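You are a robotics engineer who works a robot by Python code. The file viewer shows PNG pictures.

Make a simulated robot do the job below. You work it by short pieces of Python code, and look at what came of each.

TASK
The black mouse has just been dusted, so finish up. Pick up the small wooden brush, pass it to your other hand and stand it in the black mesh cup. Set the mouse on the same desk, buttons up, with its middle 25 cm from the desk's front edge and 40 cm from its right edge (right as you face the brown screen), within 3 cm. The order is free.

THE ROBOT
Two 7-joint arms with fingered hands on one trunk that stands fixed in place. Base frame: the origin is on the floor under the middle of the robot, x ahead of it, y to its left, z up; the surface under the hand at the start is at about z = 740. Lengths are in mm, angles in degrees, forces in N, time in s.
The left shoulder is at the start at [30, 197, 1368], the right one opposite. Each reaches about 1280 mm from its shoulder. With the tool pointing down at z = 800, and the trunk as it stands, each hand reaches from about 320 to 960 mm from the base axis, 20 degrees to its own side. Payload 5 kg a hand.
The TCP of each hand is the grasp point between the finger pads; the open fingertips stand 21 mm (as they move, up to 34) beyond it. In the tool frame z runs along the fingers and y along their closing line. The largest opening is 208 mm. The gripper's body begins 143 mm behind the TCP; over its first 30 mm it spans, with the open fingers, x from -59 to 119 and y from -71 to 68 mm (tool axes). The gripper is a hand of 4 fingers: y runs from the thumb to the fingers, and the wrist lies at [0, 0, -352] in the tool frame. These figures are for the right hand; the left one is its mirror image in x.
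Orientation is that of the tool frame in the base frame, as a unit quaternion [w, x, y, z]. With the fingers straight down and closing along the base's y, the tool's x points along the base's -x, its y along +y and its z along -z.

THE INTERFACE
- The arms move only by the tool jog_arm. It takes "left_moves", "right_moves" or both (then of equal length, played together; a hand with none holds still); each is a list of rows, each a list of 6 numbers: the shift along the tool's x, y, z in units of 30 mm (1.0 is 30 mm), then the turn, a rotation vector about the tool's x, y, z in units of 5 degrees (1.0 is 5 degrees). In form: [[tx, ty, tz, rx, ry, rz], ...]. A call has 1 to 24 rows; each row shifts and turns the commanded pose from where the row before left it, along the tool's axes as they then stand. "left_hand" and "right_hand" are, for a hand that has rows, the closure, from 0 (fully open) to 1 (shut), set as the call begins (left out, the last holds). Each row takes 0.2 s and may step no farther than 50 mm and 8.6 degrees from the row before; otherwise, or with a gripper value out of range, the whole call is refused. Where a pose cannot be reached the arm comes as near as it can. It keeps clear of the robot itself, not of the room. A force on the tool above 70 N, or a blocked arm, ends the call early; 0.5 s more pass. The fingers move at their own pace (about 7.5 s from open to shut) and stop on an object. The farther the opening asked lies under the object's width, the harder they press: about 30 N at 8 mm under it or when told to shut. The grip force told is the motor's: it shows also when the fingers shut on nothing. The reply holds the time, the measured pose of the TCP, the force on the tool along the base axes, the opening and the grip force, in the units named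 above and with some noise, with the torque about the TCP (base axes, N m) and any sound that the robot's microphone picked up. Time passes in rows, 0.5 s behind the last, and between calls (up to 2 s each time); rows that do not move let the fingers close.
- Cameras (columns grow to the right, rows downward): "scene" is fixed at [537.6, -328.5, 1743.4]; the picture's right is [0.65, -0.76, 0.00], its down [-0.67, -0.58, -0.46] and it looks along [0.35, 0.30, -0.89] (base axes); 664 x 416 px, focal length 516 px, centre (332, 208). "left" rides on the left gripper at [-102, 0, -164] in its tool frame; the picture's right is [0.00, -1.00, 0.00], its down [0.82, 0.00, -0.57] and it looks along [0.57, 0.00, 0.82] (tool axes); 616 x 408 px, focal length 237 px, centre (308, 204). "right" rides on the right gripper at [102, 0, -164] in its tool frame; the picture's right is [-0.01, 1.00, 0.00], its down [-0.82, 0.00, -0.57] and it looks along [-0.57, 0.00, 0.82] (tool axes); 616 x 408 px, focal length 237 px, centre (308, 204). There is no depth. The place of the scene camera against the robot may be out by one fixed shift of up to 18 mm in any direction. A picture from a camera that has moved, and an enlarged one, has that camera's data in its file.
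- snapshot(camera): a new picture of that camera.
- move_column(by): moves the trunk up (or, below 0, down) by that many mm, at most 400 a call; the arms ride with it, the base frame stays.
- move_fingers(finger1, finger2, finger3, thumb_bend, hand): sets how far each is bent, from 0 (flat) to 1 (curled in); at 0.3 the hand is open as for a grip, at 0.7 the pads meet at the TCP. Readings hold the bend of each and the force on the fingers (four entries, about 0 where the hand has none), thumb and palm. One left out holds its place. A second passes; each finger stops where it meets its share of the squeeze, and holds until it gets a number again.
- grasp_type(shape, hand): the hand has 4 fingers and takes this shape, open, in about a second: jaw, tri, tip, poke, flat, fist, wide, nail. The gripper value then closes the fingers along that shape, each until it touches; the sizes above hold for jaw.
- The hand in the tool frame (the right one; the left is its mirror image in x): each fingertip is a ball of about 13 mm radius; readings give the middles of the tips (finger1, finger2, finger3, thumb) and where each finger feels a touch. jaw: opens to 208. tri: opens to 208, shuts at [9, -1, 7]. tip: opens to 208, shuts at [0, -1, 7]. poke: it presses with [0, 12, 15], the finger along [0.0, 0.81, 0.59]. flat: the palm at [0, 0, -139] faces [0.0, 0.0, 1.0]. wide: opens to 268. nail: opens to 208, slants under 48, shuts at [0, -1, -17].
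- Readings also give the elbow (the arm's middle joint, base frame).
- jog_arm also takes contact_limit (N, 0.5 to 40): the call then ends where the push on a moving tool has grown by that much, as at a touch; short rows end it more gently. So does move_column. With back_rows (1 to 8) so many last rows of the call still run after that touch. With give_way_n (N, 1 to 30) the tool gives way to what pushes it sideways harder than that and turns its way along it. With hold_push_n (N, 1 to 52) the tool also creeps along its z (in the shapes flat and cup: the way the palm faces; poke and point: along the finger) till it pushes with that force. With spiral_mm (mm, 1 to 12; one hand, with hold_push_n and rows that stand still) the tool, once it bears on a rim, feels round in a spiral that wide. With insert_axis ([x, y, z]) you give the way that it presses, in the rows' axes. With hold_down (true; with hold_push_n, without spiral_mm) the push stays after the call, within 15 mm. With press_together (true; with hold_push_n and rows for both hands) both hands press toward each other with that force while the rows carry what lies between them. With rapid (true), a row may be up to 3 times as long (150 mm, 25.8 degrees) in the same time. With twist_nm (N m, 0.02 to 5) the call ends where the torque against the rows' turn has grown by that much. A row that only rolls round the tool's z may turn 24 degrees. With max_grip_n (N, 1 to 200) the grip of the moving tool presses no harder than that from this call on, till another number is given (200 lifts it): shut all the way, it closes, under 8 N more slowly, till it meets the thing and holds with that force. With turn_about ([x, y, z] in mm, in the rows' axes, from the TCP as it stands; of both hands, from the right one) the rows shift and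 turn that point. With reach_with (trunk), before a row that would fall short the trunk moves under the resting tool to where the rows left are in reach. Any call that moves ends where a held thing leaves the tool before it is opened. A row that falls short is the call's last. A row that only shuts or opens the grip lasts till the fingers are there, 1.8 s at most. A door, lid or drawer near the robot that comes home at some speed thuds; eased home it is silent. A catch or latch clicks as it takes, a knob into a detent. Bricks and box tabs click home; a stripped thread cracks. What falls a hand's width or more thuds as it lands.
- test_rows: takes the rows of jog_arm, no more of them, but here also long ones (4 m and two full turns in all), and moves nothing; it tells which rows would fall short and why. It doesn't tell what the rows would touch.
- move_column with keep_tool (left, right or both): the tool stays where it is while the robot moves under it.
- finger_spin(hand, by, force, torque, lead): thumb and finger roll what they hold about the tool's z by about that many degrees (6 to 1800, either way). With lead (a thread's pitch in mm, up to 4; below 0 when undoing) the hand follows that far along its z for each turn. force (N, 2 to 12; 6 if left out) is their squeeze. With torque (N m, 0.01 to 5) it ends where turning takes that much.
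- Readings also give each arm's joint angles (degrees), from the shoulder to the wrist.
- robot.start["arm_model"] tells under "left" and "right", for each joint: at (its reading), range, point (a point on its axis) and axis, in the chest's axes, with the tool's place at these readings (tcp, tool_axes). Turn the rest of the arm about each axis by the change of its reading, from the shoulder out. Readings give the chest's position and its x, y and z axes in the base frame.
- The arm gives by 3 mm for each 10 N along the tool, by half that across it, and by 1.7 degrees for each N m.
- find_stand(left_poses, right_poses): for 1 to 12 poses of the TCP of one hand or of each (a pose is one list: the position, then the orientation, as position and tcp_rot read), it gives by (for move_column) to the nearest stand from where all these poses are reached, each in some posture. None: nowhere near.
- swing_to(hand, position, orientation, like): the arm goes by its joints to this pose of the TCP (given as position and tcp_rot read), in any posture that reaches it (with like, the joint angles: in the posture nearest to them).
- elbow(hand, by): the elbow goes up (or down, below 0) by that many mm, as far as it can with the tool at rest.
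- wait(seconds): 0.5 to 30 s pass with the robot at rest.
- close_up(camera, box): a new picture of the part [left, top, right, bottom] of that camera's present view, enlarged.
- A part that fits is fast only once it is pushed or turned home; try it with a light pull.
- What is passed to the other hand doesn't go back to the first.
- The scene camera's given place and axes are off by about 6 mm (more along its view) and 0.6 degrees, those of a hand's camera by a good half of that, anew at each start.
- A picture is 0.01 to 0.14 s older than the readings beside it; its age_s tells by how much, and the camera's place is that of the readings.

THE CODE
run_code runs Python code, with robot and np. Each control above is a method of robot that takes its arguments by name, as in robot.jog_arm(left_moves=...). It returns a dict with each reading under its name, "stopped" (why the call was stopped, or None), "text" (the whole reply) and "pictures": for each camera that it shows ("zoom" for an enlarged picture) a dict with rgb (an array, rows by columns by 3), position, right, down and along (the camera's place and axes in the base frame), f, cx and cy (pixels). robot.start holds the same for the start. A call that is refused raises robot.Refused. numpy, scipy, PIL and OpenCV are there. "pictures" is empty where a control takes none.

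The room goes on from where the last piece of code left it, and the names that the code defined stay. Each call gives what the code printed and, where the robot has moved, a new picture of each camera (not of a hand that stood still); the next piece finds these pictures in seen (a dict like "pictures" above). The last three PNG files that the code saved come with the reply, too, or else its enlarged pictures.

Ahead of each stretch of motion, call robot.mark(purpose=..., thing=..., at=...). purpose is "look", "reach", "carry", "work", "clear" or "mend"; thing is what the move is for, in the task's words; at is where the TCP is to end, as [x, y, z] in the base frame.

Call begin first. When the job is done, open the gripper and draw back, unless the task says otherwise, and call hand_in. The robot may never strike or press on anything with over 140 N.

Request:
begin()

```text
The code runs in /workdir/runs/start0.
time: 0.0
left_position: [773.1, 315.6, 1133.3]
left_tcp_rot: [-0.001, 0.0, 1.0, 0.0]
left_contact_force: [-0.1, -1.0, -0.3]
left_torque: [-0.01, -0.03, 0.0]
left_grip_width: 207.8
left_gripper_force: 0.1
left_shape: jaw
left_bend: [0.3, 0.3, 0.3, 0.3]
left_finger forces: [0.0, 0.0, 0.0, 0.1, 0.0, 0.1]
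left_fingertips: [[-37.3, 117.1, 7.6], [-0.7, 117.9, 7.4], [36.9, 116.3, 8.6], [0.2, -120.0, 5.3]]
left_joint angles: [-0.6, 39.7, -9.5, 80.9, -16.3, 58.3, 91.9]
left_elbow: [369.5, 316.3, 1688.5]
right_position: [772.2, -454.8, 1107.1]
right_tcp_rot: [0.0, 0.0, 1.0, 0.0]
right_contact_force: [-0.7, 0.1, -0.1]
right_torque: [0.04, -0.02, -0.02]
right_grip_width: 208.0
right_gripper_force: 0.1
right_shape: jaw
right_bend: [0.3, 0.3, 0.3, 0.3]
right_finger forces: [0.0, 0.0, 0.0, 0.1, 0.1, 0.1]
right_fingertips: [[37.1, 116.0, 9.0], [-0.4, 115.9, 8.8], [-37.2, 115.7, 8.5], [-1.0, -119.2, 6.0]]
right_joint angles: [18.1, 41.3, 3.7, 74.4, -25.0, 61.0, -93.8]
right_elbow: [359.8, -407.4, 1642.7]
trunk travel left (down, up): [-220.0, 270.0]
chest position: [5.8, -0.1, 1366.4]
chest axes: [[1.0, -0.0002, -0.0047], [0.0002, 1.0, 0.0004], [0.0047, -0.0004, 1.0]]
at 0 s; pictures: scene, right, left
```

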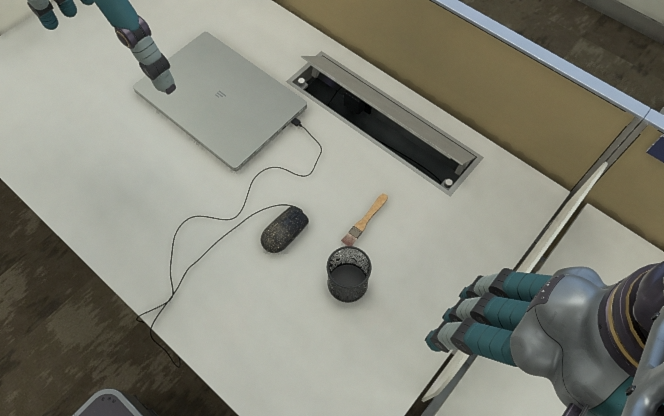

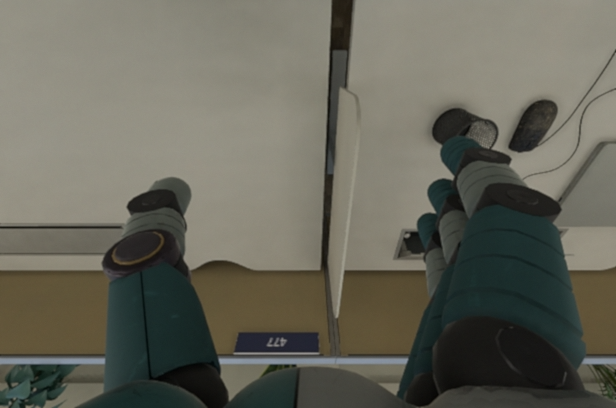

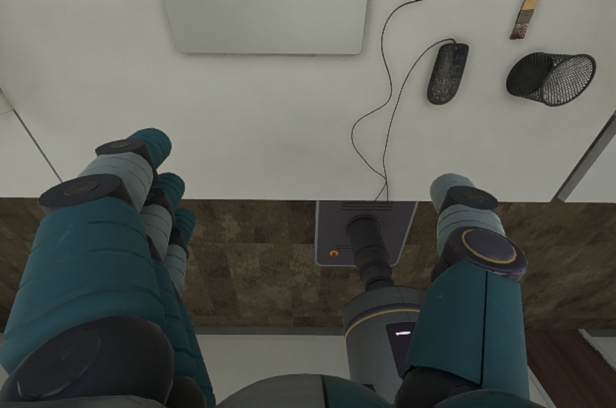

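```python
import json
from PIL import Image
S=robot.start
print(S.keys())
for k,p in S['pictures'].items():
    print(k,{a:b for a,b in p.items() if a!='rgb'})
print(json.dumps(S['arm_model'],default=lambda o:np.asarray(o).tolist()))
z1=robot.close_up(camera='scene',box=[240,180,410,310])
z2=robot.close_up(camera='left',box=[410,0,616,136])
z3=robot.close_up(camera='scene',box=[100,100,420,400])
print({a:b for a,b in z1['pictures']['zoom'].items() if a!='rgb'}, z1['pictures']['zoom']['rgb'].shape)
```

```text
dict_keys(['stopped', 'text', 'time', 'left_position', 'left_tcp_rot', 'left_contact_force', 'left_torque', 'left_grip_width', 'left_gripper_force', 'left_shape', 'left_bend', 'left_finger forces', 'left_fingertips', 'left_joint angles', 'left_elbow', 'right_position', 'right_tcp_rot', 'right_contact_force', 'right_torque', 'right_grip_width', 'right_gripper_force', 'right_shape', 'right_bend', 'right_finger forces', 'right_fingertips', 'right_joint angles', 'right_elbow', 'trunk travel left (down, up)', 'chest position', 'chest axes', 'pictures', 'arm_model'])
scene {'position': array([ 537.6, -328.5, 1743.4]), 'right': array([ 0.6544, -0.7561,  0.    ]), 'down': array([-0.6725, -0.582 , -0.4572]), 'along': array([ 0.3457,  0.2992, -0.8894]), 'f': 516.4, 'cx': 332.0, 'cy': 208.0, 'age_s': 0.04}
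right {'position': array([ 668.5, -453.8, 1267.4]), 'right': array([ 4.5e-03,  1.0e+00, -5.0e-04]), 'down': array([ 0.8215, -0.0034,  0.5701]), 'along': array([ 0.5701, -0.0029, -0.8215]), 'f': 236.9, 'cx': 308.0, 'cy': 204.0, 'age_s': 0.028}
left {'position': array([ 877.1,  315.5, 1296.9]), 'right': array([ 5.2e-03, -1.0e+00, -4.0e-04]), 'down': array([-0.8198, -0.0046,  0.5727]), 'along': array([-0.5727, -0.0027, -0.8198]), 'f': 236.9, 'cx': 308.0, 'cy': 204.0, 'age_s': 0.04}
{"left": {"at": [-0.64, 39.74, -9.48, 80.87, -16.34, 58.28, 91.85], "range": [[-129.0, 129.0], [-84.0, 118.0], [-147.0, 147.0], [2.0, 147.0], [-164.0, 164.0], [-115.0, 115.0], [-172.0, 172.0]], "point": [[24.4, 136.4, -165.4], [23.6, 197.5, 1.8], [114.8, 234.4, 106.2], [360.7, 317.6, 322.2], [503.3, 325.0, 284.2], [759.9, 316.6, 128.5], [760.4, 316.6, 58.5]], "axis": [[-0.0044, 0.3433, 0.9392], [0.0128, 0.9392, -0.3432], [-0.6359, -0.2573, -0.7276], [-0.1145, 0.9638, -0.2407], [-0.8545, 0.028, 0.5187], [0.0326, 0.9995, -0.0002], [-0.0083, 0.0005, 1.0]], "slides": [false, false, false, false, false, false, false], "tcp": [762.8, 316.4, -223.7], "tool_axes": [[-1.0, 0.0002, -0.0083], [0.0003, 1.0, -0.0005], [0.0083, -0.0005, -1.0]]}, "right": {"at": [18.12, 41.3, 3.74, 74.39, -25.01, 61.0, -93.82], "range": [[-129.0, 129.0], [-84.0, 118.0], [-147.0, 147.0], [2.0, 147.0], [-164.0, 164.0], [-115.0, 115.0], [-172.0, 172.0]], "point": [[24.4, -135.3, -165.3], [23.6, -196.3, 1.9], [113.2, -260.9, 93.6], [354.0, -408.8, 278.3], [495.2, -436.6, 245.2], [758.5, -454.2, 101.9], [759.1, -454.2, 31.9]], "axis": [[0.0044, 0.3425, -0.9395], [0.3094, 0.8929, 0.327], [0.6243, -0.4501, 0.6385], [0.262, 0.8906, 0.3718], [0.8768, -0.0587, -0.4773], [0.0669, 0.9978, 0.0003], [0.0086, -0.0002, -1.0]], "slides": [false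, false, false, false, false, false, false], "tcp": [761.6, -454.3, -250.3], "tool_axes": [[-1.0, 0.0002, -0.0086], [0.0002, 1.0, -0.0003], [0.0086, -0.0002, -1.0]]}}
{'position': array([ 537.6, -328.5, 1743.4]), 'right': array([ 0.6544, -0.7561,  0.    ]), 'down': array([-0.6725, -0.582 , -0.4572]), 'along': array([ 0.3457,  0.2992, -0.8894]), 'f': 1652.5, 'cx': 354.4, 'cy': 89.6, 'age_s': 0.04} (416, 664, 3)
at 0 s; pictures: 002_zoom.png, 003_zoom.png, 004_zoom.png
```

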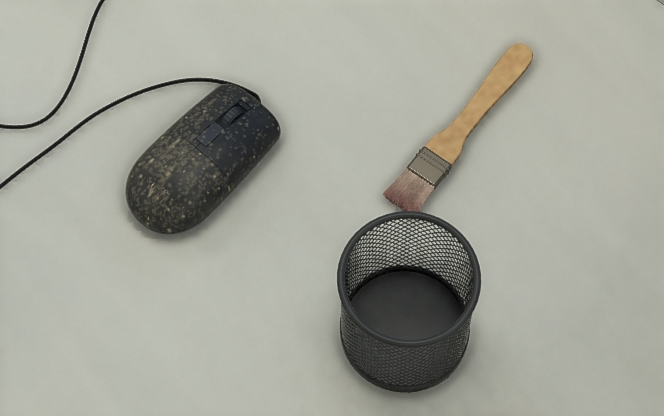

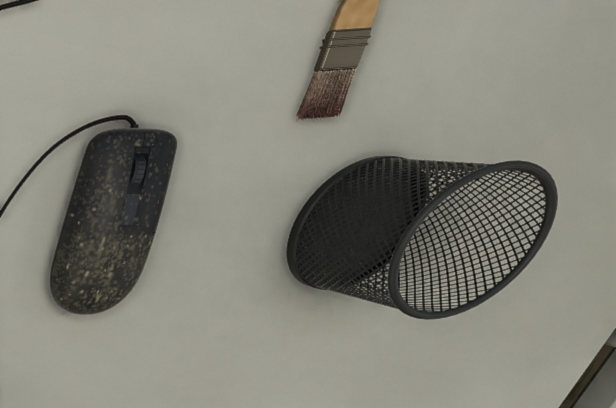

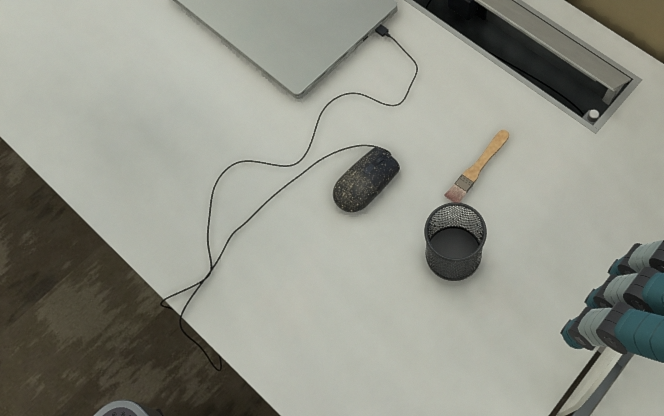

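```python
import cv2
from scipy.spatial.transform import Rotation as Rot
np.set_printoptions(precision=1,suppress=True,linewidth=150)
def ray(p,u,v):
    d=p['along']+p['right']*(u-p['cx'])/p['f']+p['down']*(v-p['cy'])/p['f']
    return np.array(p['position'],float), d/np.linalg.norm(d)
def onz(p,u,v,z=740):
    o,d=ray(p,u,v); return o+d*(z-o[2])/d[2]
def proj(p,X):
    d=np.array(X,float)-p['position']; w=d@p['along']
    return np.stack([p['cx']+p['f']*(d@p['right'])/w, p['cy']+p['f']*(d@p['down'])/w],-1)
def tri(*obs):
    A=np.zeros((3,3));b=np.zeros(3)
    for p,u,v in obs:
        o,d=ray(p,u,v);M=np.eye(3)-np.outer(d,d);A+=M;b+=M@o
    X=np.linalg.solve(A,b)
    res=[np.linalg.norm(np.cross(X-ray(p,u,v)[0],ray(p,u,v)[1])) for p,u,v in obs]
    return X,np.array(res)
P0=S['pictures']; Z1=z1['pictures']['zoom']; Z2=z2['pictures']['zoom']; Z3=z3['pictures']['zoom']
print('brush corners',tri((Z1,383,194),(Z2,297,118)),tri((Z1,417,212),(Z2,340,115)))
print('ferrule',tri((Z1,407,169),(Z2,314,70)),tri((Z1,436,187),(Z2,356,68)))
print('wheel',tri((Z1,233,114),(Z2,140,168)))
print('cord',tri((Z1,260,102),(Z2,134,127)))
for n,(u,v) in dict(handle_end=(524,45),b1=(383,194),b2=(417,212),f1=(407,169),f2=(436,187),f3=(423,147),f4=(452,165),mouse_back=(150,232),mouse_front=(255,100),cupb=(405,391)).items():
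    print(n,onz(Z1,u,v,745))
print('front edge scene',onz(P0['scene'],0,178),onz(P0['scene'],238,415))
print('front edge left',onz(P0['left'],0,197),onz(P0['left'],300,200),onz(P0['left'],553,202))
print('right edge left',onz(P0['left'],553,202),onz(P0['left'],615,112))
print('right edge scene',onz(P0['scene'],405,415),onz(P0['scene'],570,192))
print('right edge right',onz(P0['right'],354,0),onz(P0['right'],348,88))
za=robot.close_up(camera='scene',box=[380,280,560,416])
zb=robot.close_up(camera='right',box=[300,0,616,210])
zc=robot.close_up(camera='left',box=[460,100,616,220])
```

```text
brush corners (array([876.6, -60.8, 756.5]), array([1., 1.])) (array([879.4, -85.9, 758.7]), array([0.2, 0.2]))
ferrule (array([900.8, -60.6, 754.9]), array([0.7, 0.7])) (array([902.1, -83.8, 757.6]), array([0.5, 0.5]))
wheel (array([849.1,  42.1, 781.8]), array([2.9, 2.9]))
cord (array([871.6,  42.6, 762.6]), array([0.9, 0.9]))
handle_end [1028.2  -58.4  745. ]
b1 [879.6 -57.4 745. ]
b2 [884.4 -82.5 745. ]
f1 [903.7 -57.7 745. ]
f2 [906.3 -80.6 745. ]
f3 [923.1 -55.4 745. ]
f4 [925.5 -78.4 745. ]
mouse_back [759.9  39.7 745. ]
mouse_front [875.6  53.1 745. ]
cupb [ 787.1 -154.1  745. ]
front edge scene [495.8 624.1 740. ] [ 497.4 -138.1  740. ]
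front edge left [ 507.3 1179.7  740. ] [501.8 336.4 740. ] [ 498.8 -384.4  740. ]
right edge left [ 498.8 -384.4  740. ] [ 744.9 -377.1  740. ]
right edge scene [ 695.3 -366.8  740. ] [1303.6 -364.3  740. ]
right edge right [ 613.7 -375.8  740. ] [ 749.3 -373.5  740. ]
at 0 s; pictures: 005_zoom.png, 006_zoom.png, 007_zoom.png
```

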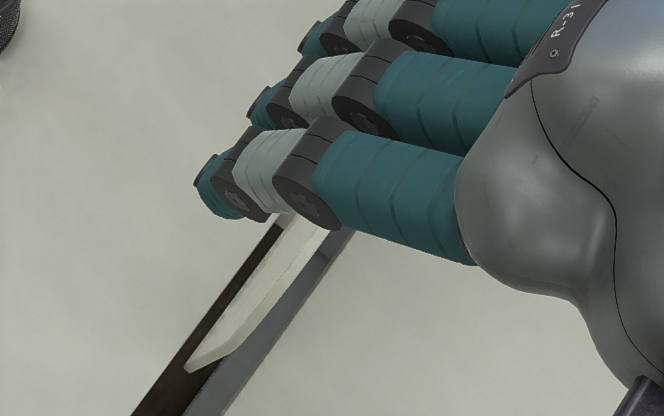

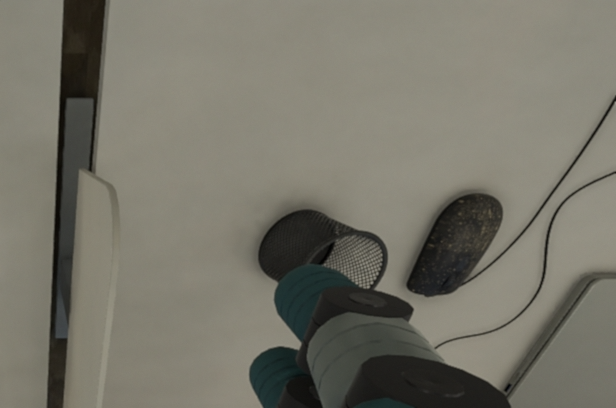

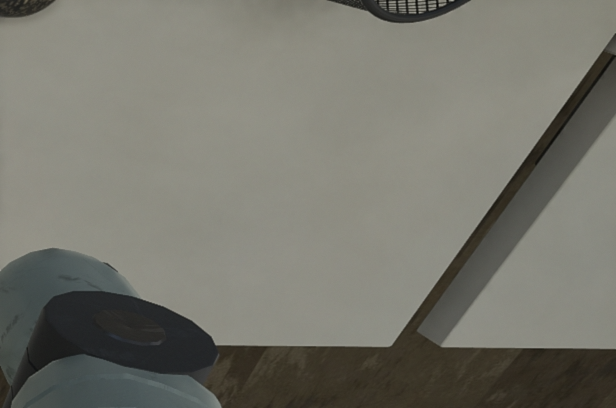

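```python
ZA=za['pictures']['zoom'];ZB=zb['pictures']['zoom'];ZC=zc['pictures']['zoom']
print('divider front bottom?',tri((ZA,187,370),(ZB,84,171)))
print('divider front top?',tri((ZA,228,352),(ZB,115,190)))
print('divider rear',tri((P0['scene'],606,162),(P0['right'],338,318)))
print('laptop corner',tri((Z3,298,95),(ZB,600,277),(P0['left'],360,53)))
print('desk corner', onz(ZC,392,347), onz(ZC,392,347,750))
print('right edge r', onz(ZB,108,0),onz(ZB,97,168),onz(ZB,108,0,750))
print('right edge s', onz(ZA,131,415),onz(ZA,279,215),onz(ZA,131,415,750))
print('cup rim centre',tri((Z1,409,278),(Z2,474,239)),tri((Z1,409,278),(ZB,352,262)),tri((Z2,474,239),(ZB,352,262)))
print('cup base centre',tri((Z1,404,330),(Z2,360,223)),tri((Z2,360,223),(ZB,298,246)))
print('mouse centre',tri((Z1,204,160),(Z2,115,220)),tri((Z2,115,220),(ZB,455,245)))
def quat(R):
    q=Rot.from_matrix(R).as_quat(); return [float(q[3]),float(q[0]),float(q[1]),float(q[2])]
def mat(q): return Rot.from_quat([q[1],q[2],q[3],q[0]]).as_matrix()
RD=np.diag([-1.,1,-1])
def rx(a): return Rot.from_euler('x',a,degrees=True).as_matrix()
def ry(a): return Rot.from_euler('y',a,degrees=True).as_matrix()
def rz(a): return Rot.from_euler('z',a,degrees=True).as_matrix()
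for hand in ['left','right']:
  for lean in [0,5,10,15,20,25]:
    r=robot.find_stand(**{hand+'_poses':[[970,-64,765]+quat(ry(-lean)@RD)]})
    print(hand,lean,r['text'])
zd=robot.close_up(camera='scene',box=[320,185,420,255])
ze=robot.close_up(camera='scene',box=[480,100,664,290])
```

```text
divider front bottom? (array([ 753.6, -378.5,  676.5]), array([5.5, 5.5]))
divider front top? (array([ 734.6, -379.9,  883.3]), array([6.2, 6.2]))
divider rear (array([1257.3, -377.9,  933.1]), array([1.6, 1.6]))
laptop corner (array([856.2, 219.8, 758.6]), array([9.9, 8. , 4.1]))
desk corner [ 498.6 -376.2  740. ] [ 505.4 -363.8  750. ]
right edge r [ 613.7 -374.9  740. ] [ 746.5 -372.   740. ] [ 614.8 -376.4  750. ]
right edge s [ 693.6 -366.5  740. ] [ 847.2 -365.9  740. ] [ 692.1 -366.1  750. ]
cup rim centre (array([ 818.7, -130.2,  841.5]), array([2.7, 2.7])) (array([ 821.7, -124.3,  818.3]), array([1.4, 1.4])) (array([ 817.5, -137.1,  834.8]), array([2.9, 2.9]))
cup base centre (array([ 817. , -131.3,  755.8]), array([3.1, 3.1])) (array([ 822.1, -140.3,  748.3]), array([3.3, 3.3]))
mouse centre (array([818.3,  39.5, 765.3]), array([3.8, 3.8])) (array([822.1,  30.6, 752.4]), array([1.8, 1.8]))
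left 0 by: None
left 5 by: None
left 10 by: None
left 15 by: None
left 20 by: -200.0
left 25 by: -200.0
right 0 by: None
right 5 by: None
right 10 by: None
right 15 by: -200.0
right 20 by: -200.0
right 25 by: -200.0
at 0 s; pictures: scene, 020_zoom.png, 021_zoom.png
```

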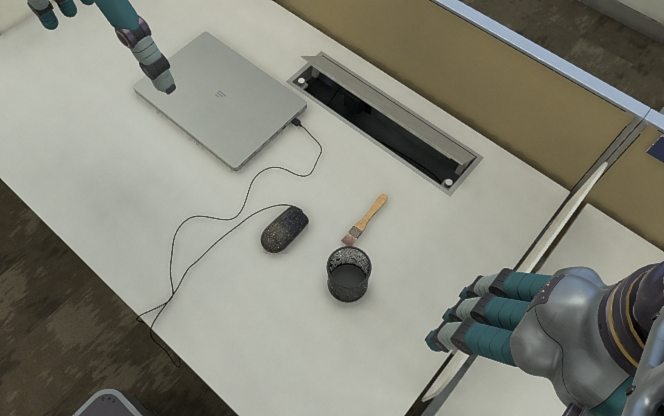

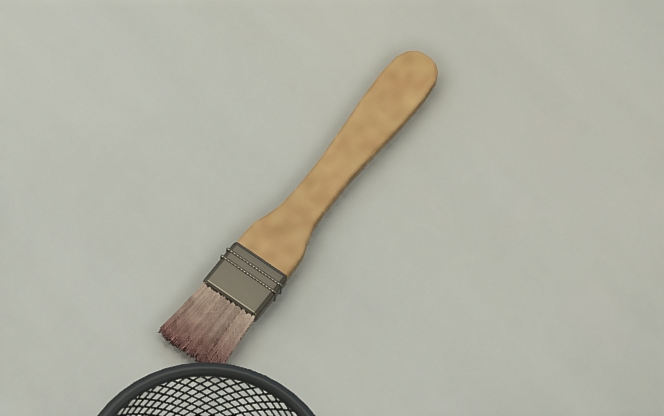

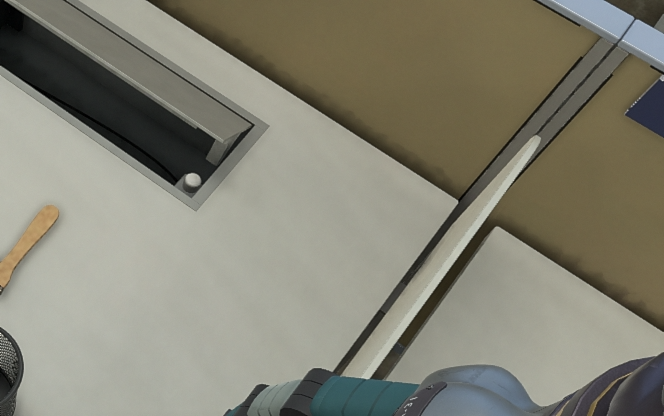

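```python
from scipy.optimize import least_squares
AM=S['arm_model']
def fk(hand,q,chest=None):
    m=AM[hand]; Rm=np.eye(3); t=np.zeros(3); pts=[]
    for i in range(7):
        p=np.array(m['point'][i]); a=np.array(m['axis'][i]); a=a/np.linalg.norm(a)
        pts.append(Rm@p+t)
        Ri=Rot.from_rotvec(a*np.radians(q[i]-m['at'][i])).as_matrix()
        t=t+Rm@(p-Ri@p); Rm=Rm@Ri
    C=np.array(S['chest axes']).T; c=np.array(S['chest position'] if chest is None else chest)
    return C@(Rm@np.array(m['tcp'])+t)+c, C@Rm@np.array(m['tool_axes']).T, np.array(pts)@C.T+c
for h in ['left','right']:
    p,R,pts=fk(h,S[h+' joint angles'.replace(' ','_',1)])
    print(p,pts, np.linalg.norm(np.diff(pts,axis=0),axis=1))
def ik(hand,p,R,q0,dz=0):
    m=AM[hand]; rg=np.array(m['range']); c=np.array(S['chest position'])+[0,0,dz]
    def f(q):
        pp,RR,_=fk(hand,q,c)
        return np.r_[pp-p,300*Rot.from_matrix(RR@R.T).as_rotvec(),0.02*(q-q0)]
    r=least_squares(f,np.clip(q0,rg[:,0]+3.1,rg[:,1]-3.1),bounds=(rg[:,0]+3,rg[:,1]-3))
    return r.x,np.linalg.norm(r.fun[:6])
qL=np.array(S['left_joint angles']);qR=np.array(S['right_joint angles'])
for h,q0 in [('left',qL),('right',qR)]:
  for dz in [0,-100,-200]:
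    for lean in [5,10,15,20,25,30]:
        print(h,dz,lean,ik(h,np.array([970,-64,765]),ry(-lean)@RD,q0,dz))
```

```text
[ 767.1  316.8 1139.3] [[  29.4  136.4 1200.9]
 [  29.4  197.4 1368.2]
 [ 121.1  234.3 1472.2]
 [ 367.8  317.6 1687.2]
 [ 510.2  325.2 1648.5]
 [ 766.1  317.1 1491.5]
 [ 766.2  317.1 1421.5]] [178.  143.5 337.7 147.8 300.3  70. ]
[ 766.  -454.5 1112.2] [[  29.4 -135.3 1200.9]
 [  29.4 -196.4 1368.1]
 [ 119.4 -261.  1459.4]
 [ 361.1 -409.  1642.9]
 [ 502.1 -436.8 1609.1]
 [ 764.7 -454.5 1464.5]
 [ 764.9 -454.5 1394.5]] [178.  143.6 337.6 147.7 300.3  70. ]
left 0 5 (array([-10. , 105. ,  -3.6,  10.8, -19.3,  59. , 108.5]), np.float64(37.767471029812334))
left 0 10 (array([-10.6, 105.6,  -6.9,  10.8, -17.6,  56.3, 109.6]), np.float64(19.674698947177497))
left 0 15 (array([-11.3, 106.1,  -9.7,  11.1, -16.7,  53.4, 111.1]), np.float64(1.938027529014007))
left 0 20 (array([-15. ,  96.1, -14.4,  35.4, -17.4,  35.7, 117.8]), np.float64(0.015620840994817139))
left 0 25 (array([-18.9,  93.3, -20.6,  46. , -15.6,  24.3, 122.1]), np.float64(0.009775396497677185))
left 0 30 (array([-23.7,  93.2, -28.3,  53.3,  -9.3,  14.4, 123.4]), np.float64(0.012691398502759176))
left -100 5 (array([-12.3,  99.2,  -4.9,  10.8, -16.9,  67.1, 108. ]), np.float64(23.057669970715242))
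left -100 10 (array([-13. ,  99.6,  -7.9,  10.9, -15.5,  64.6, 108.9]), np.float64(4.42421209302725))
left -100 15 (array([-15.8,  89.1, -10.9,  35. , -16.5,  47.7, 114.2]), np.float64(0.01942874508554694))
left -100 20 (array([-18.7,  84.8, -14.8,  47.2, -17. ,  35.9, 118.3]), np.float64(0.008296212674722936))
left -100 25 (array([-22.4,  82.9, -20.3,  55.7, -15.5,  25.6, 121.4]), np.float64(0.00851035324022354))
left -100 30 (array([-27.1,  82.9, -27.3,  62.4, -10.3,  15.9, 122.3]), np.float64(0.011804860489170963))
left -200 5 (array([-14.5,  93.4,  -5.5,  10.8, -15.6,  74.2, 107.7]), np.float64(15.719090108061097))
left -200 10 (array([-16. ,  88.2,  -8.2,  22.6, -15. ,  65.5, 110.1]), np.float64(0.059341221919831634))
left -200 15 (array([-18.4,  80. , -10.6,  41.5, -16.5,  50.7, 114.3]), np.float64(0.013423953547484617))
left -200 20 (array([-21. ,  76.1, -14. ,  52.4, -17.5,  39.8, 118. ]), np.float64(0.006704561960666731))
left -200 25 (array([-24.5,  74. , -18.9,  60.6, -17. ,  29.8, 121.1]), np.float64(0.007618403678135259))
left -200 30 (array([-29.1,  73.6, -25.6,  67.3, -13.6,  20.3, 122.6]), np.float64(0.010974848928422022))
right 0 5 (array([ -2.1, 102.4,   1.7,  10.8, -24.5,  61.4, -79. ]), np.float64(19.91408939096186))
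right 0 10 (array([ -2.1, 102.6,   2.3,  11.4, -26.3,  58.5, -77.9]), np.float64(1.0601923944263052))
right 0 15 (array([ -3. ,  91. ,  -2.1,  37.5, -28.7,  40.5, -69.2]), np.float64(0.011687190554538198))
right 0 20 (array([ -5.4,  87.1,  -7.7,  48.6, -28.6,  28.7, -64. ]), np.float64(0.00862913325153689))
right 0 25 (array([ -9.7,  85.5, -16.1,  56.5, -23.5,  17.5, -61.7]), np.float64(0.013614398171475119))
right 0 30 (array([-14.8,  86. , -24.7,  62.6, -12.1,   7.1, -65.3]), np.float64(0.017107418065206877))
right -100 5 (array([ -4.2,  96.5,   3. ,  10.9, -24.8,  69.7, -79.1]), np.float64(5.2831686741166255))
right -100 10 (array([ -4.3,  85.4,   1. ,  35.3, -27.1,  53.5, -72.2]), np.float64(0.01709947205571773))
right -100 15 (array([ -5.5,  80. ,  -2.2,  48.3, -28.7,  41.5, -67.3]), np.float64(0.006711137789026676))
right -100 20 (array([ -8. ,  76.8,  -7.2,  57.4, -28.9,  30.8, -63. ]), np.float64(0.008644987835596609))
right -100 25 (array([-12.4,  75.4, -15. ,  64.7, -25.1,  20.1, -61. ]), np.float64(0.013480261190868658))
right -100 30 (array([-17.7,  75.7, -23.6,  70.6, -15.2,   9.7, -64.2]), np.float64(0.0168560951187379))
right -200 5 (array([ -6.1,  86.2,   3.4,  20.2, -25.1,  72.2, -77.2]), np.float64(0.07233420449878854))
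right -200 10 (array([ -6.3,  76.5,   1.6,  41.4, -27. ,  56.9, -71.3]), np.float64(0.011950292382453123))
right -200 15 (array([ -7.3,  71.6,  -1. ,  53. , -28.8,  45.9, -67. ]), np.float64(0.0057216933590787215))
right -200 20 (array([ -9.4,  68.3,  -5. ,  61.8, -29.9,  35.7, -62.9]), np.float64(0.007879288413615832))
right -200 25 (array([-13.3,  66.4, -11.7,  69. , -28.6,  25.4, -59.9]), np.float64(0.012543655432196007))
right -200 30 (array([-19.1,  66.3, -21. ,  75.1, -21.4,  14.9, -61.1]), np.float64(0.01670639016118124))
at 0 s; pictures: none, as the robot has not moved
```

```python
from scipy.spatial.transform import Slerp
from scipy.interpolate import PchipInterpolator
ZD=zd['pictures']['zoom']
for n,(u,v) in dict(tip=(195,348),f0=(231,301),f1=(261,259),neckL=(293,195),neckR=(317,217),wL=(372,87),wR=(412,113),end=(425,55)).items():
    print(n,onz(ZD,u,v,747))
last=S
def pose(h,r=None):
    r=last if r is None else r
    return np.array(r[h+'_position'],float),mat(r[h+'_tcp_rot'])
def to_rows(p0,R0,ps,Rs):
    rows=[]
    for p,R in zip(ps,Rs):
        rows.append([float(x) for x in np.r_[R0.T@(p-p0)/30,np.degrees(Rot.from_matrix(R0.T@R).as_rotvec())/5]]); p0,R0=p,R
    return rows
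def ease(n,a=0.25):
    t=(np.arange(n)+.5)/n; v=np.minimum(1,np.minimum(t,1-t)/a); s=np.cumsum(v); return s/s[-1]
def bez(ctrl,s):
    c=np.array(ctrl,float); t=np.linspace(0,1,400)
    from math import comb
    k=len(c)-1; B=sum(comb(k,i)*((1-t)**(k-i)*t**i)[:,None]*c[i] for i in range(k+1))
    L=np.r_[0,np.cumsum(np.linalg.norm(np.diff(B,axis=0),axis=1))]
    if L[-1]<1e-6: return np.repeat(c[:1],len(s),0)
    return np.stack([np.interp(s*L[-1],L,B[:,j]) for j in range(3)],1)
def path(h,p1,R1,n,via=(),start=None,rot_span=(0,1)):
    p0,R0=pose(h) if start is None else start
    s=ease(n); ps=bez([p0,*via,p1],s)
    sr=np.clip((s-rot_span[0])/(rot_span[1]-rot_span[0]),0,1)
    Rs=Slerp([0,1],Rot.from_matrix([R0,R1]))(sr).as_matrix()
    rows=to_rows(p0,R0,ps,Rs); a=np.array(rows)
    print(h,'max step',round(np.linalg.norm(a[:,:3],axis=1).max()*30,1),round(np.linalg.norm(a[:,3:],axis=1).max()*5,1))
    return rows
def show(r,hands=('left','right')):
    global last; last=r
    print('stopped:',r['stopped'])
    for l in r['text'].split('\n'):
        if not any(l.startswith(o+'_') for o in ('left','right') if o not in hands): print(l)
for lean in [4,6,8,10,12]:
    R=rz(4.5)@ry(-lean)@RD
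    rows=path('right',np.array([966,-64,745+200]),R,16)
    print(lean,robot.test_rows(right_moves=rows)['text'], ik('right',np.array([966,-64,745]),R,qR,-200))
```

```text
tip [882.  -71.8 747. ]
f0 [904.3 -69.8 747. ]
f1 [923.9 -67.4 747. ]
neckL [951.2 -59.9 747. ]
neckR [950. -72. 747.]
wL [1004.5  -53.8  747. ]
wR [1005.6  -71.7  747. ]
end [1027.8  -60.3  747. ]
right max step 38.8 0.5
4 every row is in reach
right fingertips at the last pose, as now bent (base frame): [[919.0, 49.0, 935.0], [956.0, 52.0, 938.0], [993.0, 55.0, 940.0], [974.0, -183.0, 941.0]] (array([ -5.7,  90.5,   4.1,  13.5, -24.9,  75.1, -83.3]), np.float64(0.2833341835385959))
right max step 38.8 0.6
6 every row is in reach
right fingertips at the last pose, as now bent (base frame): [[920.0, 49.0, 934.0], [957.0, 52.0, 938.0], [993.0, 55.0, 942.0], [974.0, -183.0, 941.0]] (array([ -5.3,  83.1,   3.5,  29.2, -26. ,  65.6, -79.6]), np.float64(0.03065178211258693))
right max step 38.8 0.8
8 every row is in reach
right fingertips at the last pose, as now bent (base frame): [[921.0, 49.0, 933.0], [957.0, 52.0, 938.0], [994.0, 55.0, 943.0], [975.0, -182.0, 941.0]] (array([ -5.2,  79.6,   3. ,  36.9, -26.7,  59.9, -77.5]), np.float64(0.01705662246566164))
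right max step 38.8 0.9
10 every row is in reach
right fingertips at the last pose, as now bent (base frame): [[921.0, 49.0, 931.0], [957.0, 52.0, 937.0], [994.0, 55.0, 944.0], [975.0, -183.0, 940.0]] (array([ -5.3,  77. ,   2.3,  42.8, -27.5,  54.9, -75.7]), np.float64(0.010924645800368178))
right max step 38.8 1.1
12 every row is in reach
right fingertips at the last pose, as now bent (base frame): [[921.0, 49.0, 930.0], [958.0, 52.0, 938.0], [994.0, 55.0, 945.0], [975.0, -182.0, 941.0]] (array([ -5.5,  74.8,   1.6,  47.7, -28.2,  50.3, -74. ]), np.float64(0.007411480242475839))
at 0 s; pictures: scene
```

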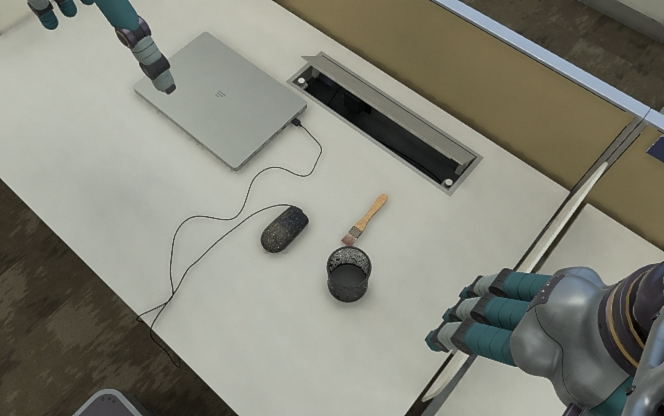

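```python
RG=rz(4.5)@ry(-7)@RD
rows=path('right',np.array([957,-68,1035]),RG,20,via=[[820,-230,1110]])
t=robot.test_rows(right_moves=rows)['text'];print(t)
assert t.startswith('every row')
robot.mark(purpose='reach',thing='small wooden brush',at=[968,-66,744])
robot.grasp_type(shape='nail',hand='right')
show(robot.jog_arm(right_moves=rows,right_hand=0.85),['right'])
```

```text
right max step 29.4 0.6
every row is in reach
right fingertips at the last pose, as now bent (base frame): [[911.0, 45.0, 1023.0], [948.0, 48.0, 1028.0], [984.0, 51.0, 1032.0], [966.0, -186.0, 1031.0]]
stopped: None
time: 6.2
right_position: [955.7, -66.2, 1037.6]
right_tcp_rot: [0.06, -0.037, 0.997, 0.002]
right_contact_force: [0.1, -0.1, 0.4]
right_torque: [0.02, 0.02, 0.01]
right_grip_width: 30.9
right_gripper_force: 0.0
right_shape: nail
right_bend: [0.0, 0.7, 0.01, 0.54]
right_finger forces: [0.0, 0.1, 0.1, 0.1, 0.1, 0.0]
right_fingertips: [[37.0, 161.9, -17.0], [0.3, 28.0, -15.9], [-37.0, 159.2, -15.6], [0.1, -32.2, -18.1]]
right_joint angles: [-6.4, 70.2, 5.0, 43.9, -27.9, 64.0, -75.7]
right_elbow: [487.7, -186.7, 1497.9]
right joints allow a turn about the tool's z of: [270.0, -100.0]
trunk travel left (down, up): [-220.0, 270.0]
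chest position: [7.6, 0.3, 1367.2]
chest axes: [[1.0, 0.0, -0.0051], [0.0, 1.0, -0.0009], [0.0051, 0.0009, 1.0]]
at 6 s; pictures: scene, right
```

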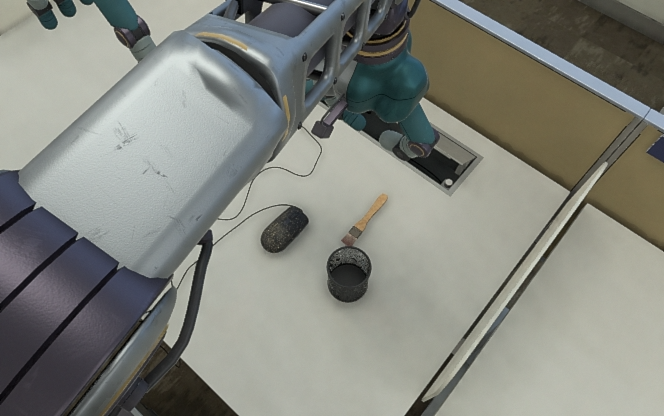

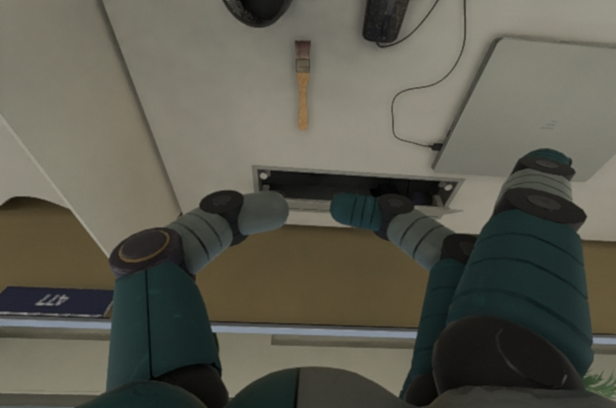

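```python
P1=dict(seen)
zr1=robot.close_up(camera='right',box=[200,0,440,160])['pictures']['zoom']
zs1=robot.close_up(camera='scene',box=[290,70,470,190])['pictures']['zoom']
show(robot.move_column(by=-210))
zr2=robot.close_up(camera='right',box=[190,80,430,240])['pictures']['zoom']
```

```text
stopped: None
time: 9.4
left_position: [772.3, 315.5, 924.7]
left_tcp_rot: [-0.001, 0.0, 1.0, 0.0]
left_contact_force: [0.6, 0.0, -0.3]
left_torque: [0.02, -0.02, -0.05]
left_grip_width: 207.8
left_gripper_force: 0.1
left_shape: jaw
left_bend: [0.3, 0.3, 0.3, 0.3]
left_finger forces: [0.1, 0.0, 0.0, 0.1, 0.0, 0.0]
left_fingertips: [[-37.3, 117.1, 7.6], [-0.7, 117.9, 7.4], [36.9, 116.3, 8.6], [0.2, -120.0, 5.3]]
left_joint angles: [-0.6, 39.7, -9.3, 80.8, -16.5, 58.4, 92.0]
left_elbow: [367.5, 317.6, 1478.5]
right_position: [954.9, -68.6, 827.1]
right_tcp_rot: [0.06, -0.037, 0.997, 0.002]
right_contact_force: [-0.4, -0.2, -1.0]
right_torque: [0.0, -0.03, 0.0]
right_grip_width: 30.9
right_gripper_force: 0.0
right_shape: nail
right_bend: [0.0, 0.7, 0.01, 0.54]
right_finger forces: [0.0, 0.1, 0.0, 0.0, 0.1, 0.0]
right_fingertips: [[37.0, 161.9, -17.0], [0.3, 28.0, -15.9], [-37.0, 159.2, -15.6], [0.1, -32.2, -18.1]]
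right_joint angles: [-6.4, 70.3, 4.9, 43.6, -27.7, 64.1, -75.9]
right_elbow: [490.8, -185.9, 1292.4]
trunk travel left (down, up): [-10.0, 480.0]
chest position: [4.1, 0.6, 1158.0]
chest axes: [[1.0, 0.0, -0.005], [0.0, 1.0, -0.0009], [0.005, 0.0009, 1.0]]
at 9 s; pictures: scene, right, left, 033_zoom.png, 034_zoom.png, 036_zoom.png
```

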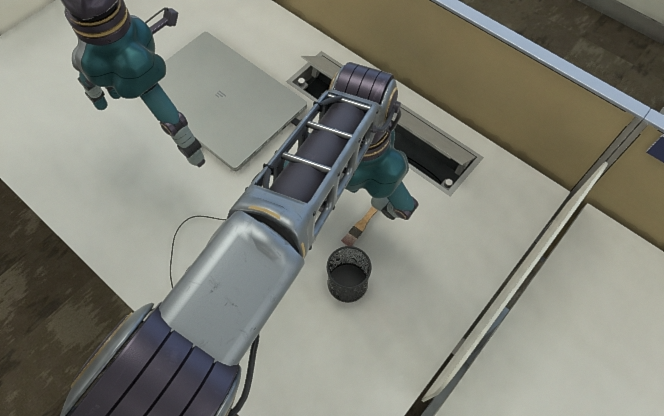

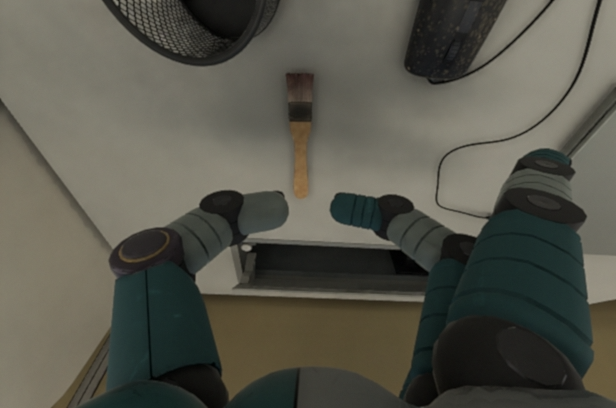

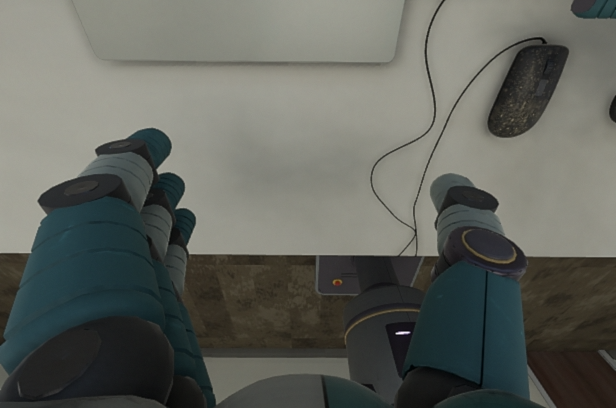

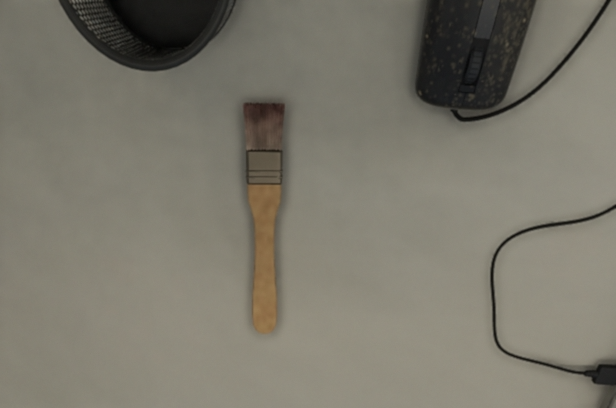

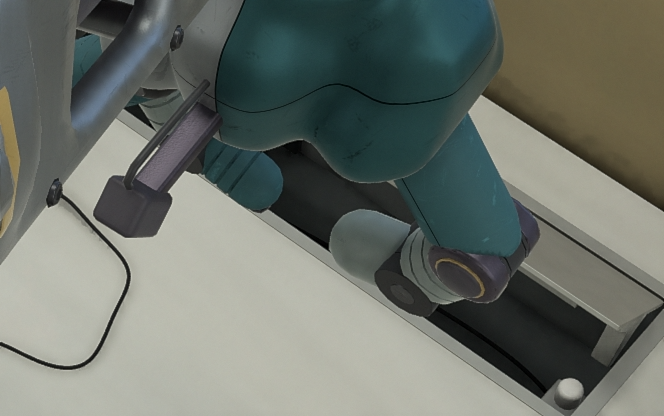

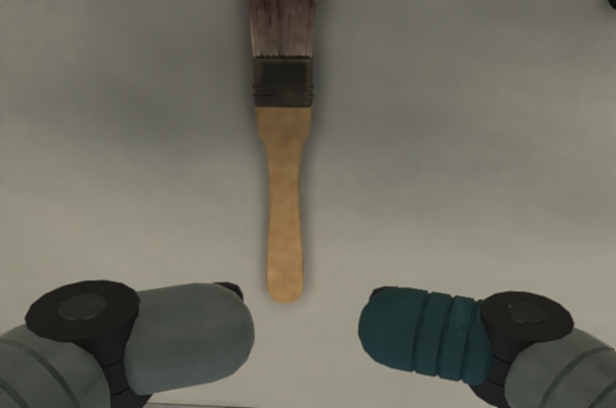

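```python
P2=dict(seen); r2=last
print('end',tri((zr1,265,333),(zr2,285,303)))
print('ferrule top L',tri((zr1,248,184),(zr2,255,107)),'R',tri((zr1,282,184),(zr2,311,107)))
print('ferrule low L',tri((zr1,247,150),(zr2,253,57)),'R',tri((zr1,283,150),(zr2,313,57)))
print('bristle L',tri((zr1,243,103),(P2['right'],286,73)),'R',tri((zr1,285,103),(P2['right'],314,73)))
for n,(u,v) in dict(end=(285,303),neckL=(270,185),neckR=(299,185),wL=(267,275),wR=(303,275),f1=(283,107),f0=(283,57)).items(): print(n,onz(zr2,u,v,746))
print('cord',[onz(P2['right'],u,v,742) for u,v in [(580,70),(550,113),(515,137),(470,146),(445,155),(437,190),(445,208),(490,217)]])
print('laptop corner',tri((P0['left'],360,53),(P2['left'],393,62)))
print('cord cross',tri((P0['left'],386,180),(P2['left'],415,231)))
print('front edge',onz(P2['left'],0,253),onz(P2['left'],300,255),onz(P2['left'],600,257))
p,R=pose('right')
for t in last['right_fingertips']: print(t,proj(zr2,p+R@np.array(t)))
print('right edge',onz(P1['right'],103,0),onz(P1['right'],182,214),onz(P2['right'],0,98),onz(P2['right'],112,250))
zr3=robot.close_up(camera='right',box=[250,170,370,250])['pictures']['zoom']
zl3=robot.close_up(camera='left',box=[436,0,616,150])['pictures']['zoom']
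```

```text
end (array([1038.6,  -70. ,  736.9]), array([0.4, 0.4]))
ferrule top L (array([935.7, -87.6, 734.9]), array([0.5, 0.5])) R (array([934.4, -64.7, 734. ]), array([0.3, 0.3]))
ferrule low L (array([916.2, -88.9, 733.7]), array([0.3, 0.3])) R (array([914.8, -65.6, 732.7]), array([0.3, 0.3]))
bristle L (array([892.4, -92.5, 723.8]), array([0.1, 0.1])) R (array([890.5, -65.8, 723.6]), array([0., 0.]))
end [1030.9  -70.6  746. ]
neckL [964.8 -80.4 746. ]
neckR [964. -68. 746.]
wL [1013.7  -80.2  746. ]
wR [1012.5  -62.8  746. ]
f1 [930.2 -76.6 746. ]
f0 [911.2 -77.5 746. ]
cord [array([867.3, 167.9, 742. ]), array([905.2, 169.9, 742. ]), array([932. , 151.8, 742. ]), array([945.5, 109.7, 742. ]), array([958.2,  87.5, 742. ]), array([1007.5,  100.2,  742. ]), array([1036.8,  124.3,  742. ]), array([1048.9,  194.9,  742. ])]
laptop corner (array([854.7, 216.1, 759.3]), array([0.2, 0.2]))
cord cross (array([558.5,  99.2, 723.8]), array([0.2, 0.2]))
front edge [509.3 956.3 740. ] [505.4 332.5 740. ] [ 501.4 -299.8  740. ]
[37.0, 161.9, -17.0] [917.2 200. ]
[0.3, 28.0, -15.9] [391.8 314.7]
[-37.0, 159.2, -15.6] [777.1 405.4]
[0.1, -32.2, -18.1] [188.2 320.1]
right edge [ 862.3 -366.3  740. ] [1289.7 -373.2  740. ] [ 929.7 -364.7  740. ] [1166.6 -370.3  740. ]
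at 9 s; pictures: 038_zoom.png, 039_zoom.png
```

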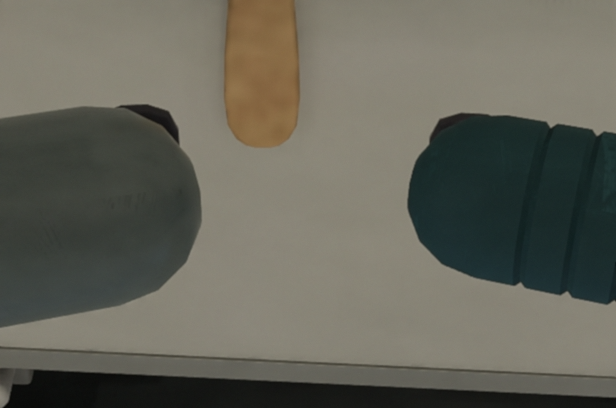

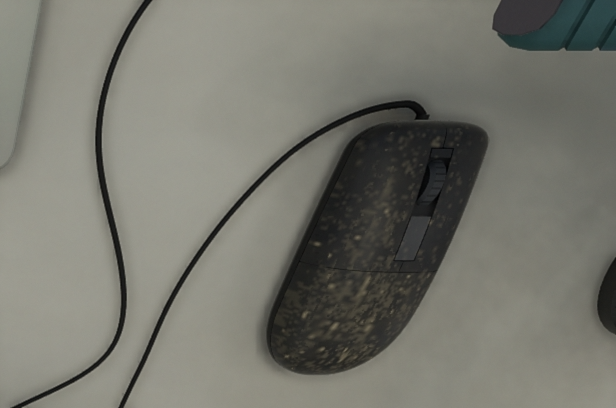

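```python
# views: (picture, camera name, tool rotation)
def Rt(h,r): return mat(r[h+'_tcp_rot'])
Rr1=mat([0.06,-0.037,0.997,0.002]); I3=np.eye(3)
V={'s':(P0['scene'],'scene'),'Z1':(Z1,'scene'),'Z3':(Z3,'scene'),'ZD':(ZD,'scene'),'zs1':(zs1,'scene'),'ZA':(ZA,'scene'),'ZE':(ze['pictures']['zoom'],'scene'),
   'l0':(P0['left'],'left'),'Z2':(Z2,'left'),'ZC':(ZC,'left'),'l2':(P2['left'],'left'),'zl3':(zl3,'left'),
   'r0':(P0['right'],'right'),'ZB':(ZB,'right'),'r1':(P1['right'],'right'),'zr1':(zr1,'right'),'r2':(P2['right'],'right'),'zr2':(zr2,'right'),'zr3':(zr3,'right')}
def corr(p,c):
    M=np.array([p['right'],p['down'],p['along']]).T; M2=M@Rot.from_rotvec(np.radians(c[3:])).as_matrix()
    q=dict(p); q['position']=p['position']+M@c[:3]; q['right'],q['down'],q['along']=M2.T; return q
OBS={
 'end':[('ZD',425,55),('zr1',265,333),('zr2',285,303)],
 'f1+':[('ZD',235,242),('Z2',330,30),('zr1',282,184),('zr2',311,107)],
 'f1-':[('ZD',287,276),('Z2',371,28),('zr1',248,184),('zr2',255,107)],
 'f0+':[('ZD',204,282),('Z2',315,70),('zr1',283,150),('zr2',313,57)],
 'f0-':[('ZD',256,317),('Z2',357,68),('zr1',247,150),('zr2',253,57)],
 'b+':[('ZD',160,330),('Z2',298,118),('zr1',285,103),('r2',314,73)],
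 'b-':[('ZD',224,364),('Z2',340,115),('zr1',243,103),('r2',286,73)],
 'wheel':[('Z1',232,114),('Z2',141,168),('zl3',436,178),('zr1',475,68)],
 'cross':[('Z3',212,270),('l0',386,180),('l2',415,231)],
 'box1':[('ZE',196,211),('r1',251,165),('r0',393,259)],
 'box2':[('s',286,81),('r1',467,176)],
 'knob':[('ZE',193,181),('r1',264,175),('zs1',569,392)],
}
names=list(OBS)
X0=np.array([tri(*[(V[k][0],u,v) for k,u,v in OBS[n]])[0] for n in names])
pr,Rr=pose('right',r2); pl,Rl=pose('left',r2); pr1=np.array([955.7,-66.8,1037.4])
KN=[(pr+Rr@np.array([0,28.5,-16.5]),'zr3',502,203),(pr+Rr@np.array([0,-31.5,-17.5]),'zr3',104,207),
    (pr1+Rr@np.array([0,28.5,-16.5]),'zs1',254,181),(pr1+Rr@np.array([0,-31.5,-17.5]),'zs1',361,241),
    (pl+Rl@np.array([0,-119.5,5.6]),'l2',450,192),(pl+Rl@np.array([-37,117,8]),'l2',149,148),(pl+Rl@np.array([0,117,8]),'l2',166,190)]
cams=['scene','left','right']
def resid(x):
    C={c:x[6*i:6*i+6] for i,c in enumerate(cams)}; zt,xf,yr,yaw=x[18:22]; X=x[22:].reshape(-1,3)
    W={k:corr(p,C[c]) for k,(p,c) in V.items()}; r=[]
    def e(k,Xp,u,v,s):
        o,d=ray(W[k],u,v); return np.cross(Xp-o,d)/s
    for n,Xp in zip(names,X):
        for k,u,v in OBS[n]:
            dist=np.linalg.norm(Xp-W[k]['position']); r+=list(e(k,Xp,u,v,np.hypot(0.8,1.0*dist/W[k]['f'])))
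    for Xp,k,u,v in KN: r+=list(e(k,Xp,u,v,1.2))
    for n,dz in [('box1',1),('box2',1),('cross',3)]: r.append((X[names.index(n),2]-zt-dz)/1.5)
    for k,u,v in [('s',0,178),('s',238,415),('l0',0,197),('l0',300,200),('ZC',392,347),('l2',0,253),('l2',300,255),('l2',600,257)]:
        q=onz(W[k],u,v,zt); r.append((q[0]+np.radians(yaw)*q[1]-xf)/3)
    for k,u,v in [('ZC',392,347),('ZC',615,35),('ZB',108,0),('ZB',97,168),('ZA',131,415),('ZA',279,215),('r1',103,0),('r1',182,214),('r2',0,98)]:
        q=onz(W[k],u,v,zt); r.append((q[1]-np.radians(yaw)*(q[0]-750)-yr)/3)
    r.append((zt-740)/4)
    r+=list(C['scene']/[10,10,12,.4,.4,.4])
    for c in cams[1:]: r+=list(C[c]/[2.5,2.5,3,.25,.25,.25])
    return np.array(r)
sol=least_squares(resid,np.r_[np.zeros(18),740,500,-372,0,X0.ravel()],loss='soft_l1')
CAL={c:sol.x[6*i:6*i+6] for i,c in enumerate(cams)}
with np.printoptions(precision=2): print(CAL,sol.x[18:22],np.sqrt(np.mean(sol.fun**2)))
for n,Xp in zip(names,sol.x[22:].reshape(-1,3)): print(n,Xp)
c2=corr(zr2,CAL['right'])
for n,(u,v) in dict(end=(285,303),neckL=(270,185),neckR=(299,185),wL=(267,275),wR=(303,275),f1=(283,107),f0=(283,57)).items(): print(n,onz(c2,u,v,sol.x[18]+6))
```

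```text
{'scene': array([ 6.15,  1.19,  8.44, -0.42,  0.29,  0.08]), 'left': array([ 2.71,  0.85,  0.36,  0.3 , -0.06, -0.25]), 'right': array([-4.13, -2.68, -4.3 ,  0.42,  0.05, -0.25])} [ 736.17  502.95 -377.44   -0.02] 2.0325961040320073
end [1028.5  -74.6  741.8]
f1+ [924.7 -69.9 742.4]
f1- [925.8 -92.4 744.2]
f0+ [905.6 -71.  741.5]
f0- [906.5 -93.9 744.3]
b+ [880.6 -71.6 742.8]
b- [882.9 -97.  744.1]
wheel [853.3  32.9 766.1]
cross [574.6 106.3 739.3]
box1 [1119.9 -184.1  737.3]
box2 [1116.2  308.3  737.1]
knob [1152.1 -159.3  725.2]
end [1027.9  -74.8  742.2]
neckL [961.1 -85.1 742.2]
neckR [960.1 -72.5 742.2]
wL [1010.6  -84.7  742.2]
wR [1009.3  -67.   742.2]
f1 [925.9 -81.3 742.2]
f0 [906.6 -82.4 742.2]
at 9 s; pictures: none, as the robot has not moved
```

```python
def report(sol):
    i=0
    for n in names:
        for k,u,v in OBS[n]:
            e=np.linalg.norm(sol.fun[i:i+3]); i+=3
            if e>1.5: print(n,k,round(e,1))
    for Xp,k,u,v in KN:
        print('KN',k,u,v,round(np.linalg.norm(sol.fun[i:i+3]),1),proj(corr(V[k][0],CAL[V[k][1]]),Xp)); i+=3
    print(sol.fun[i:])
report(sol)
im=np.hstack([cv2.resize(P1['right']['rgb'][150:230,235:335],None,fx=6,fy=6,interpolation=cv2.INTER_CUBIC),cv2.resize(P0['right']['rgb'][200:280,370:470],None,fx=6,fy=6,interpolation=cv2.INTER_CUBIC)])
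Image.fromarray(im).save('a.png')
Image.fromarray(robot.close_up(camera='scene',box=[340,170,440,250])['pictures']['zoom']['rgb']).save('b.png')
```

```text
b- ZD 2.6
wheel Z1 1.7
box1 r0 26.9
box2 r1 1.7
KN zr3 502 203 0.2 [501.  201.7]
KN zr3 104 207 0.3 [105.2 204.9]
KN zs1 254 181 0.7 [253.7 179.3]
KN zs1 361 241 0.4 [361.2 242.2]
KN l2 450 192 1.0 [450.6 193.4]
KN l2 149 148 0.7 [150.  147.4]
KN l2 166 190 0.3 [166.5 189.9]
[ 0.1 -0.   0.1 -0.1 -0.5 -0.  -0.3  0.   0.1  0.3  0.5 -0.1 -0.3 -0.6  0.5 -0.   0.   0.6 -0.5  0.5 -1.   0.6  0.1  0.7 -1.1  0.7  0.2  1.1  0.3
  0.1  1.2 -0.3 -1.  -1.7 -1.1 -1.4  1.7  0.2 -1. ]
at 9 s; pictures: a.png, b.png
```

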